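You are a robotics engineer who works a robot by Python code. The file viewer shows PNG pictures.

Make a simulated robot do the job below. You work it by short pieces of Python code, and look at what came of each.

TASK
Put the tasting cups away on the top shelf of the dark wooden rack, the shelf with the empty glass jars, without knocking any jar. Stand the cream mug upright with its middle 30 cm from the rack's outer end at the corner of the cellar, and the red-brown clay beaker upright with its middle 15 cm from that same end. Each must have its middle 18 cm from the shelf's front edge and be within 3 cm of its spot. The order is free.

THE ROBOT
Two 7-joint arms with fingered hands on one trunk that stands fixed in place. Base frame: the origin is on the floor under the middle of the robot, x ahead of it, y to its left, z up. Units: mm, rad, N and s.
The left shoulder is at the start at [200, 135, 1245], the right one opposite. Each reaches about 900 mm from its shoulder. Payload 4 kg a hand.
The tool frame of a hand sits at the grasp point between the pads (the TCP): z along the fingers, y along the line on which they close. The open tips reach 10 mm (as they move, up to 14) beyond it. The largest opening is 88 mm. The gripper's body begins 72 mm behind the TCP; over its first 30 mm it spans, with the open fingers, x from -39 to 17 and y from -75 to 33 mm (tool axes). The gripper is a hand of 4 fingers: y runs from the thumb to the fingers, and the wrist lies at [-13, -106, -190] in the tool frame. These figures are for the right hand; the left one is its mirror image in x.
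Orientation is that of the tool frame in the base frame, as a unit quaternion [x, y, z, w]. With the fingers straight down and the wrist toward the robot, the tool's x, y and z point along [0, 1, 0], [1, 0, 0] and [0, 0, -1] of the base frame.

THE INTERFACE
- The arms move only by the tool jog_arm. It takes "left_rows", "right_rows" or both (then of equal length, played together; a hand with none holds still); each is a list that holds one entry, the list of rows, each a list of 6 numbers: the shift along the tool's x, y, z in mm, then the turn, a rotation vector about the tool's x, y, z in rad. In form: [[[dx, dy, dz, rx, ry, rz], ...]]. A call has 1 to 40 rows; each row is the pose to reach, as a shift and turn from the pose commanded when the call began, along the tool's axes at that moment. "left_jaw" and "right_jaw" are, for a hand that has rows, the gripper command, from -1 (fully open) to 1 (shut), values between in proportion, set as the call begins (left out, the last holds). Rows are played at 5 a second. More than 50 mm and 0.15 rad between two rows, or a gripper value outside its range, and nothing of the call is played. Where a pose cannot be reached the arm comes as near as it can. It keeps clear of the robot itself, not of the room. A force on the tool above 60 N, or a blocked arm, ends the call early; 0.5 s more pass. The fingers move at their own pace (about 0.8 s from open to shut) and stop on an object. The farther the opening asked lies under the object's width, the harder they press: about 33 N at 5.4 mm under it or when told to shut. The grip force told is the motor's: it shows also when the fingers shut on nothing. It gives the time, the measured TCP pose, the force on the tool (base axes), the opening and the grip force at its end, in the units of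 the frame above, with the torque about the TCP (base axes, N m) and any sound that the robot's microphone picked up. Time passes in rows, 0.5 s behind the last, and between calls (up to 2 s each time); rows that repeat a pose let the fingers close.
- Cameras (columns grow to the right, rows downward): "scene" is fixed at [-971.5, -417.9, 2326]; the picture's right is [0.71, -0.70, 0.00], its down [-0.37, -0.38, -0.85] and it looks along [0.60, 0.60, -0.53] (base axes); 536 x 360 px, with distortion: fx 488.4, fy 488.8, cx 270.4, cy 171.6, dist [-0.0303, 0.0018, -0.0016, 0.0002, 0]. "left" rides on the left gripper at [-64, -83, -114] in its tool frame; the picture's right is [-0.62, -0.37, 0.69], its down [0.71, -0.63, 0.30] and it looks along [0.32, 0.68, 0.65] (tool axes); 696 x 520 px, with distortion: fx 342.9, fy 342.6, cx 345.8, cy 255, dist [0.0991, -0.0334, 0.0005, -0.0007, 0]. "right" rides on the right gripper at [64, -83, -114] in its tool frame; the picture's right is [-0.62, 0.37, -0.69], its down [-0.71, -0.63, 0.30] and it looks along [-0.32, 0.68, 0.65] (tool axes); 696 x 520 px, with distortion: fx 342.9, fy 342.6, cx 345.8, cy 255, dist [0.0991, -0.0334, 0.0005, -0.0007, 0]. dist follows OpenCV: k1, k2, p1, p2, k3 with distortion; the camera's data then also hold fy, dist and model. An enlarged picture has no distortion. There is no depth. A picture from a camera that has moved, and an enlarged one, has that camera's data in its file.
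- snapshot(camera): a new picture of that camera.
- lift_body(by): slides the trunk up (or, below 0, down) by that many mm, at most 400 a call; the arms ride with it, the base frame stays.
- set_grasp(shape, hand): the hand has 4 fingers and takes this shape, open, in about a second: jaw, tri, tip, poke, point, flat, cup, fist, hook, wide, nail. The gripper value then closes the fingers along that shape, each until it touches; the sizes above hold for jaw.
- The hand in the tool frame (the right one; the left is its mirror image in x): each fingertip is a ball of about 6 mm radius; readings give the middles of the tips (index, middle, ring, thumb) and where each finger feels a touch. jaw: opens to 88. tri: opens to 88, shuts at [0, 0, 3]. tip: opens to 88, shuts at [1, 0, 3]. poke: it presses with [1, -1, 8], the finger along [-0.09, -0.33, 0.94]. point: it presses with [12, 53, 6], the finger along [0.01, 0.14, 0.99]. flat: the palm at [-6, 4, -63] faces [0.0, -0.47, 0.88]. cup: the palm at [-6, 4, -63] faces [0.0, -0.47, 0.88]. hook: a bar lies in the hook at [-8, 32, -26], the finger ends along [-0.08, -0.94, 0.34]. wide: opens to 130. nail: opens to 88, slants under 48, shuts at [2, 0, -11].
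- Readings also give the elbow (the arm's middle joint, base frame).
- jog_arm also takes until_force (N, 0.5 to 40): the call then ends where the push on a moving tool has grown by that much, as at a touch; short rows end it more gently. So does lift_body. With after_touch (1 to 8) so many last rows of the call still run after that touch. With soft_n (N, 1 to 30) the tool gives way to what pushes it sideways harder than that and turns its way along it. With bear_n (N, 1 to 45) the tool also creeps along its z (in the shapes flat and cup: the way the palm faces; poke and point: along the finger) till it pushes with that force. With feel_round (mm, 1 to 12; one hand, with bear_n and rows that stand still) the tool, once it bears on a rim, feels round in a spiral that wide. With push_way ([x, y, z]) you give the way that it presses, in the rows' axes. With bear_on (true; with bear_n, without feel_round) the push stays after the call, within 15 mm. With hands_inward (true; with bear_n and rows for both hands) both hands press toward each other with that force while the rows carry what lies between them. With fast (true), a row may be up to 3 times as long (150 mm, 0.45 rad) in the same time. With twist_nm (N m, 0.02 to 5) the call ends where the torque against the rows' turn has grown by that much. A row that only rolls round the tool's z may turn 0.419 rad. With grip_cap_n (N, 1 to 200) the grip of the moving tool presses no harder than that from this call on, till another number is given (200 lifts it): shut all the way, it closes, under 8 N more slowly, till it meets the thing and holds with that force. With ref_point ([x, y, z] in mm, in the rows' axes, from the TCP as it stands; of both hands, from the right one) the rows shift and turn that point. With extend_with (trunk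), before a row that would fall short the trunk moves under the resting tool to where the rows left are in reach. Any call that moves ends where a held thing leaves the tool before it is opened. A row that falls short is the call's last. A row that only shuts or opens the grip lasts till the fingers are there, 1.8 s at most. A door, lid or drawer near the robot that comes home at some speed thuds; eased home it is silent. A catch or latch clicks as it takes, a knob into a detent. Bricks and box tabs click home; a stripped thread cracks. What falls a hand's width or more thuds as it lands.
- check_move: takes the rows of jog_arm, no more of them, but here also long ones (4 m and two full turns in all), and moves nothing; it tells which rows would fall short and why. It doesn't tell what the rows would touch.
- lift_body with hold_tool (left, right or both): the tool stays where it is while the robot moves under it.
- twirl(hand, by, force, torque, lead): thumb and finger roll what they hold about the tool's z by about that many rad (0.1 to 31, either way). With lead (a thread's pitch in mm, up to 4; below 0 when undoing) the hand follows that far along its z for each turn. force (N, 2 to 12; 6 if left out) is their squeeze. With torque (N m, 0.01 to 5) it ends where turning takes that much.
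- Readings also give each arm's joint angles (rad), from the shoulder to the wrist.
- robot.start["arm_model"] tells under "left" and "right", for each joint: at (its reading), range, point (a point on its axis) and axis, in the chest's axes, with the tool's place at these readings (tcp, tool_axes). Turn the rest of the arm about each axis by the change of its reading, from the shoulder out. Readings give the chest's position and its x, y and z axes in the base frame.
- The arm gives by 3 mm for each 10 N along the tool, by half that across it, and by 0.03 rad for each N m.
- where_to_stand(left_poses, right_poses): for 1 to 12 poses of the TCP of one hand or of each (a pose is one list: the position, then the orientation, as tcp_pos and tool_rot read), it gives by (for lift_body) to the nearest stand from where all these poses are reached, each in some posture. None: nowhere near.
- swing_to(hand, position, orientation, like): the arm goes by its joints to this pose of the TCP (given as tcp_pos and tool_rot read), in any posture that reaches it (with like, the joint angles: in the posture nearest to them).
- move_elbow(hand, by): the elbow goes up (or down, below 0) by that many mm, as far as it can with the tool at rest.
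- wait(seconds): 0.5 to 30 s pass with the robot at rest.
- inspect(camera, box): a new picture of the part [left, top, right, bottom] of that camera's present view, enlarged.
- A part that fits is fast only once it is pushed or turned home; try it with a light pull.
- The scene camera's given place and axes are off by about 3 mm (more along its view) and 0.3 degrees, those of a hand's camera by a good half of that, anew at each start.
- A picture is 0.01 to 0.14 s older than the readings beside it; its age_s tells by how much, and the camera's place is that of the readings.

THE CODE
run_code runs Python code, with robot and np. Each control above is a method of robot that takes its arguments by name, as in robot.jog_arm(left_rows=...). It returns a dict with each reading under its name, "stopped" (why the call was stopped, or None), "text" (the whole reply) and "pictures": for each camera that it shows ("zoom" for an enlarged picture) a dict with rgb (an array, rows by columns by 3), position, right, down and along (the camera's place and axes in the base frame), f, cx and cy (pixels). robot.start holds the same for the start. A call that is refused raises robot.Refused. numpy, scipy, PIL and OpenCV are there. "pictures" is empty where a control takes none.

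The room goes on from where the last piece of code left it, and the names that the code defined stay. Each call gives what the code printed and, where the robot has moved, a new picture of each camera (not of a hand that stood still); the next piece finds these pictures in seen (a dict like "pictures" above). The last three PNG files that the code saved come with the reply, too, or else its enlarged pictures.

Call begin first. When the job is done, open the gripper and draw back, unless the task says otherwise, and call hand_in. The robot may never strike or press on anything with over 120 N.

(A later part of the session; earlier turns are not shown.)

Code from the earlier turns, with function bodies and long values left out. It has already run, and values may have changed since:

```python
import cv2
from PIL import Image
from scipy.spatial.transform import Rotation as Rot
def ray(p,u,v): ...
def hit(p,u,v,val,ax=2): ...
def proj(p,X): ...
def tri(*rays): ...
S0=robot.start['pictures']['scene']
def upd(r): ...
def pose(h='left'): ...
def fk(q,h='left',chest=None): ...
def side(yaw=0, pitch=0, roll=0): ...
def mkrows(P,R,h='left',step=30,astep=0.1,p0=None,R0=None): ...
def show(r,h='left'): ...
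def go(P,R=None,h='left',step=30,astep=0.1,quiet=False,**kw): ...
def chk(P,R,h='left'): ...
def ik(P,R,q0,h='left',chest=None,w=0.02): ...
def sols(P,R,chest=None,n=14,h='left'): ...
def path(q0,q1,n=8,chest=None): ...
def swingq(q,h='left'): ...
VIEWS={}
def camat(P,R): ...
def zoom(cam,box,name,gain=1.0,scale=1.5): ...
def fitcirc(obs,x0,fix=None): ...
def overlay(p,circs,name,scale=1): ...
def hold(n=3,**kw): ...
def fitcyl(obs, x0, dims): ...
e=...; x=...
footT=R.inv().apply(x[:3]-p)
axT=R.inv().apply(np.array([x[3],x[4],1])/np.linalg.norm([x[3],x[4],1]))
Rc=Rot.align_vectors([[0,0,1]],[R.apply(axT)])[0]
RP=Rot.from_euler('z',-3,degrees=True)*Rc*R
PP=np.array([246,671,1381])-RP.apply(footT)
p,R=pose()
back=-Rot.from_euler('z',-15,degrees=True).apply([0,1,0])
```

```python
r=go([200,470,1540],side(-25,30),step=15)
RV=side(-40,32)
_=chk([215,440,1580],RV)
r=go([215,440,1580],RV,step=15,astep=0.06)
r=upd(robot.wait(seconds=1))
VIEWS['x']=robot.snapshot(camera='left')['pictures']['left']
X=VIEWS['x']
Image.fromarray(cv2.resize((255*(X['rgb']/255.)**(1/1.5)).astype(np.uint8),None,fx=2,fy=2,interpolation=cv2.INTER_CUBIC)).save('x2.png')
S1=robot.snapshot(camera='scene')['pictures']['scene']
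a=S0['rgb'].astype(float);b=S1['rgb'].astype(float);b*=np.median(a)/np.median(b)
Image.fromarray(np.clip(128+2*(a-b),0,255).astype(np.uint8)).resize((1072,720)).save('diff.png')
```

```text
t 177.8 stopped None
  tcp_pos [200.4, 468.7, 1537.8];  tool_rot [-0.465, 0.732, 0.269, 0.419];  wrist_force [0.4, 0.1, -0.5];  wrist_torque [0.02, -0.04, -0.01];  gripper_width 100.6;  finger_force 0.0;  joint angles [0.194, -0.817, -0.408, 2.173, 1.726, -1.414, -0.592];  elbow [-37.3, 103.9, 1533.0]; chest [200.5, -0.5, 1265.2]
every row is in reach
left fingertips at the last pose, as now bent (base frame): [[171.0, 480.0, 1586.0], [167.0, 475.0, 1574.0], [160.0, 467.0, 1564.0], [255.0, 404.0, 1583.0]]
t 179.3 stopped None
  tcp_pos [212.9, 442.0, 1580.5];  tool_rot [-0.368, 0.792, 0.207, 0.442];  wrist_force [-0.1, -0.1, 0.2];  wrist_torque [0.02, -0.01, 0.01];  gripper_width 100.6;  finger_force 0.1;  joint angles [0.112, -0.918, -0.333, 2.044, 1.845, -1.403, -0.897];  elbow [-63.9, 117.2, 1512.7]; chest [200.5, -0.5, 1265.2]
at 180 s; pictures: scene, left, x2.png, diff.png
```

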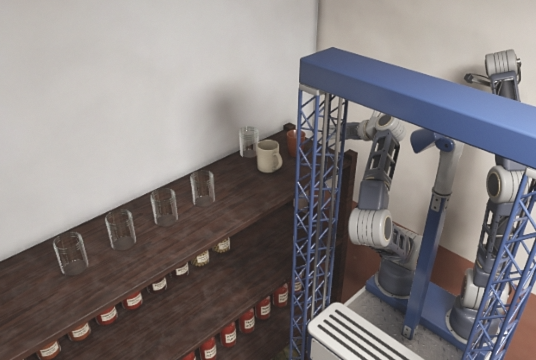

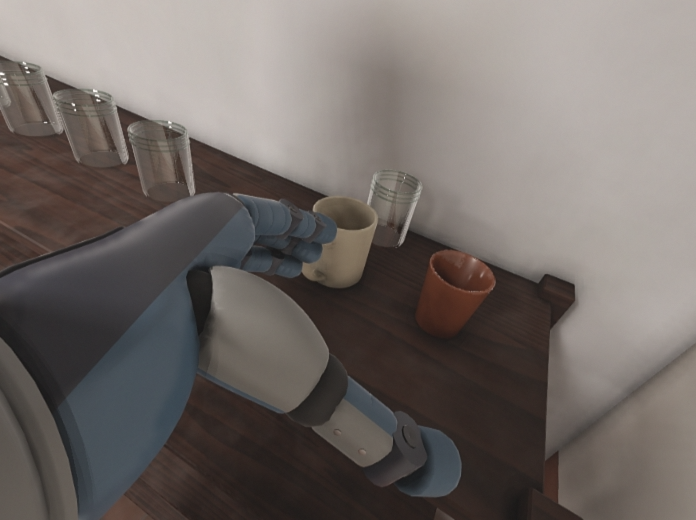

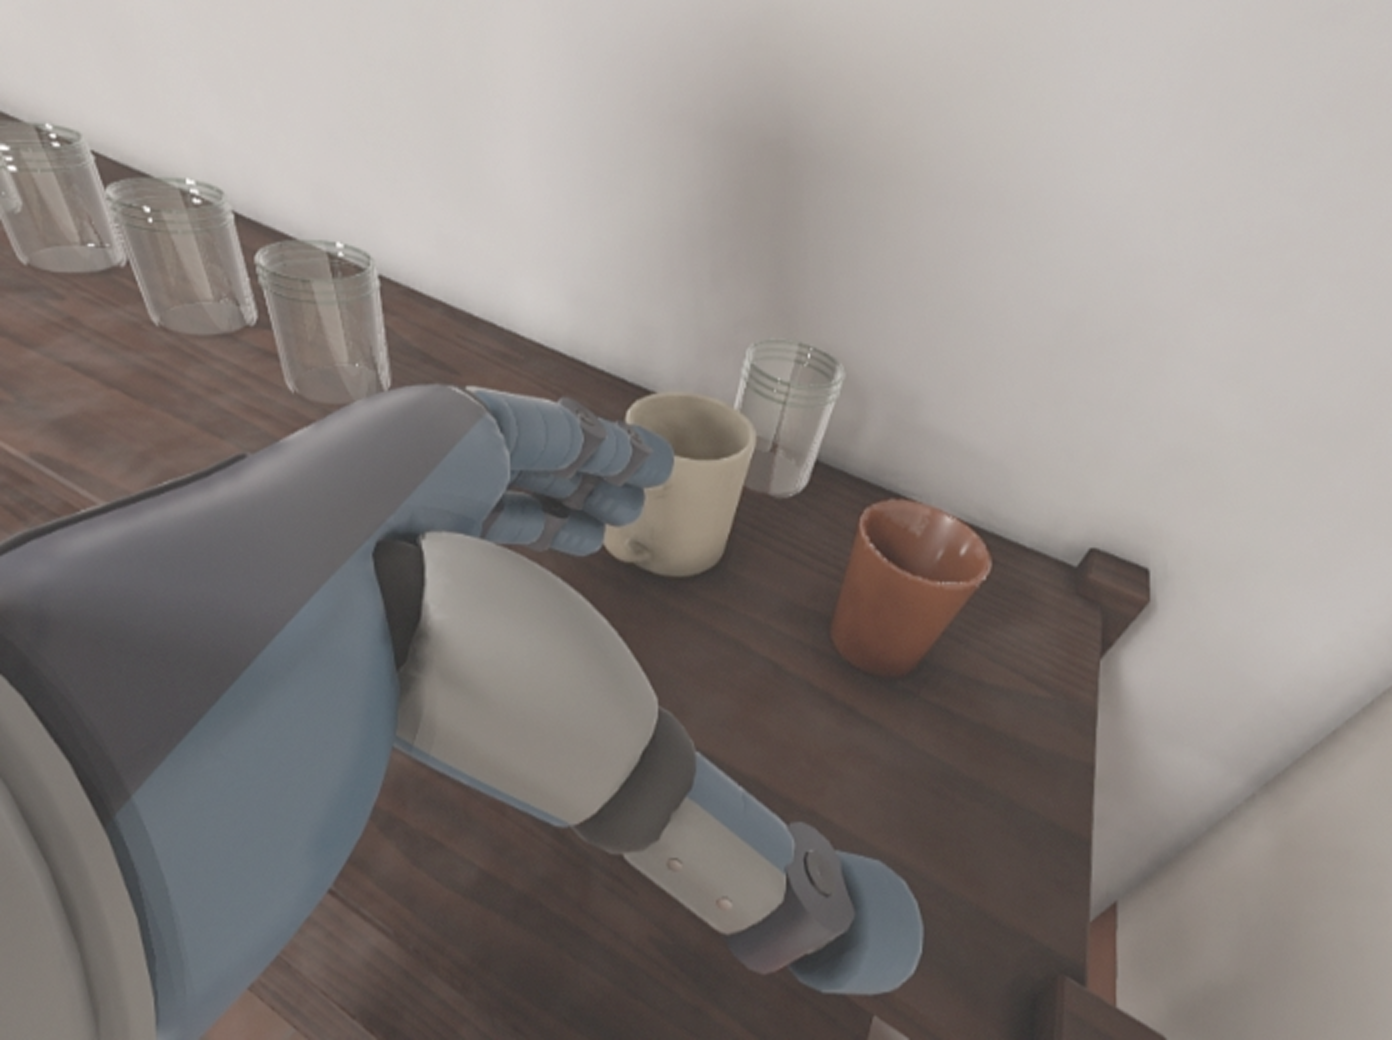

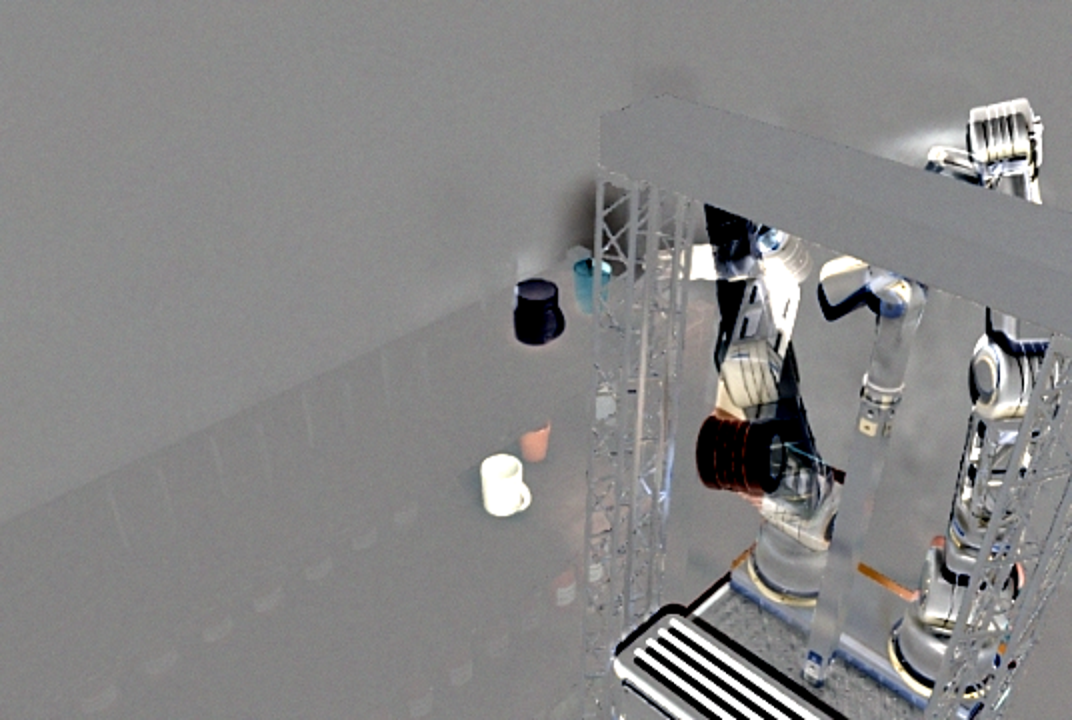

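```python
h=lambda pts:[(u/2-.25,v/2-.25) for u,v in pts]
m,e1=fitcirc([('x',h([(627,412),(645,397),(680,393),(720,403),(748,422),(755,440),(742,457),(705,463)]))],[97,674,1475,40],{2:1475})
b,e2=fitcirc([('x',h([(860,520),(872,504),(900,499),(945,512),(978,540),(990,566),(975,586),(940,588),(895,570),(868,545)]))],[246,672,1465,36],{2:1465})
post=[hit(X,u,v,1400) for u,v in h([(1148,569),(1149,597)])]
board=[hit(X,u,v,1381) for u,v in h([(1101,620),(1088,950)])]
front=[hit(X,u,v,1381) for u,v in h([(2,447),(100,502),(330,890),(520,1035)])]
print(m,e1,b,e2);print(post,board,front)
xe=np.mean([q[0] for q in post]);yf=np.mean([q[1] for q in front[:3]])
print('mug',xe-m[0],m[1]-yf,'beaker',xe-b[0],b[1]-yf)
r=go([190,410,1570],side(-25,30),step=15,astep=0.06,left_jaw=-1)
```

```text
[  97.868  673.93  1475.      39.877] 0.78067958811373 [ 248.473  674.426 1465.      36.242] 1.204094323518842
[array([ 398.172,  848.529, 1400.   ]), array([ 398.315,  813.885, 1400.   ])] [array([ 378.009,  793.305, 1381.   ]), array([ 377.692,  556.593, 1381.   ])] [array([-270.629,  490.87 , 1381.   ]), array([-185.485,  492.176, 1381.   ]), array([  94.134,  407.264, 1381.   ]), array([ 187.714,  407.439, 1381.   ])]
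mug 300.37505403703244 210.49273887210956 beaker 149.77072479111357 210.98878692480145
t 181.6 stopped None
  tcp_pos [190.0, 409.8, 1572.9];  tool_rot [-0.467, 0.73, 0.27, 0.42];  wrist_force [-0.6, 0.7, -0.5];  wrist_torque [0.0, 0.0, 0.0];  gripper_width 128.7;  finger_force 0.0;  joint angles [0.257, -0.878, -0.213, 2.119, 1.84, -1.552, -0.689];  elbow [-46.8, 76.0, 1525.4]; chest [200.6, -0.7, 1263.8]
at 182 s; pictures: scene, left
```

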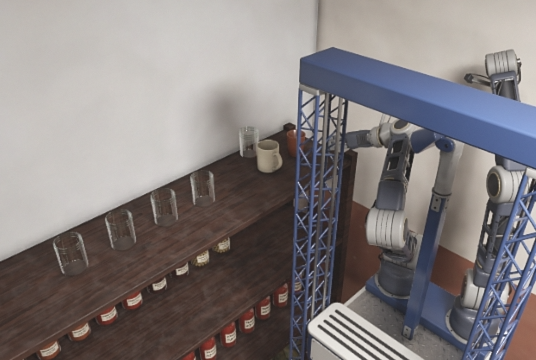

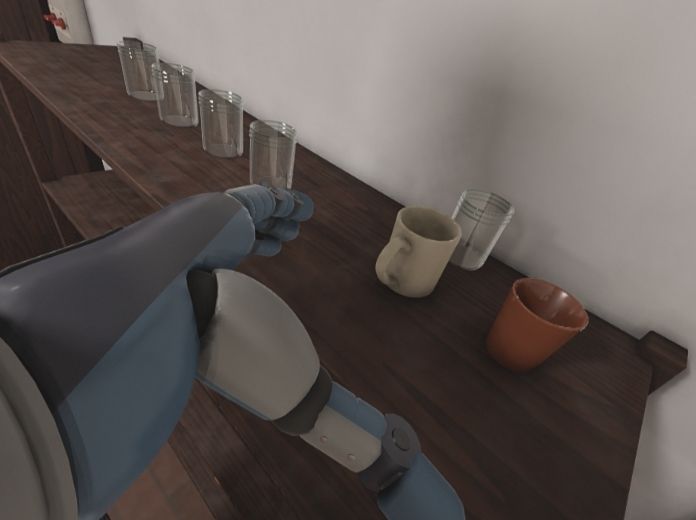

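```python
print([hit(X,u,v,1002) for u,v in h([(330,890),(520,1035)])])
Y=seen['left']
print('top front edge',[hit(Y,u,v,1381) for u,v in [(2,56),(70,118),(150,198)]],hit(X,874/2,1018/2,1381))
im=cv2.resize((255*(Y['rgb']/255.)**(1/1.6)).astype(np.uint8),None,fx=2,fy=2,interpolation=cv2.INTER_CUBIC)
def dots(P,c):
    for u,v in proj(Y,P):
        if -50<u<800 and -50<v<600: cv2.circle(im,(int(2*u+1),int(2*v+1)),2,c,-1)
xs=np.linspace(-1000,280,70);dots(np.stack([xs,491+0*xs,1381+0*xs],1),(255,255,0))
a=np.linspace(0,2*np.pi,30)
for x_,z_,r_ in[(99,1475,40.6),(249,1465,36.5)]: dots(np.stack([x_+r_*np.cos(a),671+r_*np.sin(a),z_+0*a],1),(0,255,0))
Image.fromarray(im).save('final.png')
print('mug',xe-m[0],m[1]-491.5,'beaker',xe-b[0],b[1]-491.5)
```

```text
[array([ -77.691,  490.196, 1002.   ]), array([ 128.912,  490.581, 1002.   ])]
top front edge [array([-947.251,  493.661, 1381.   ]), array([-563.663,  496.858, 1381.   ]), array([-249.764,  490.023, 1381.   ])] [ 301.414  480.512 1381.   ]
mug 300.37505403703244 182.42951674829635 beaker 149.77072479111357 182.92556480098824
at 182 s; pictures: final.png
```

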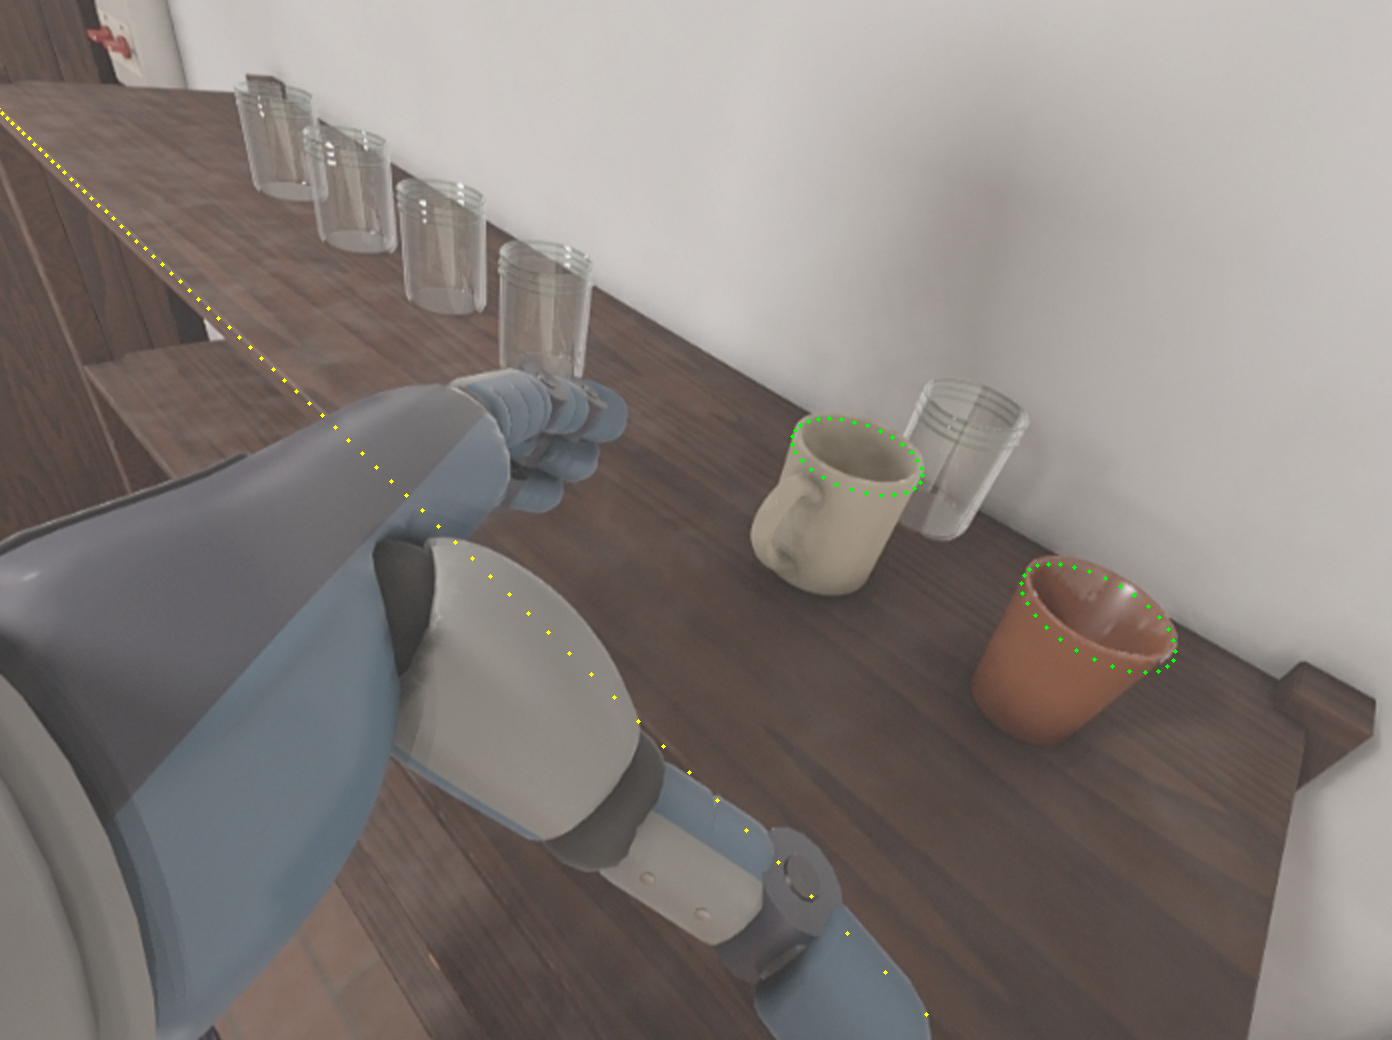

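Request:
hand_in()

```text
Handed in.
```

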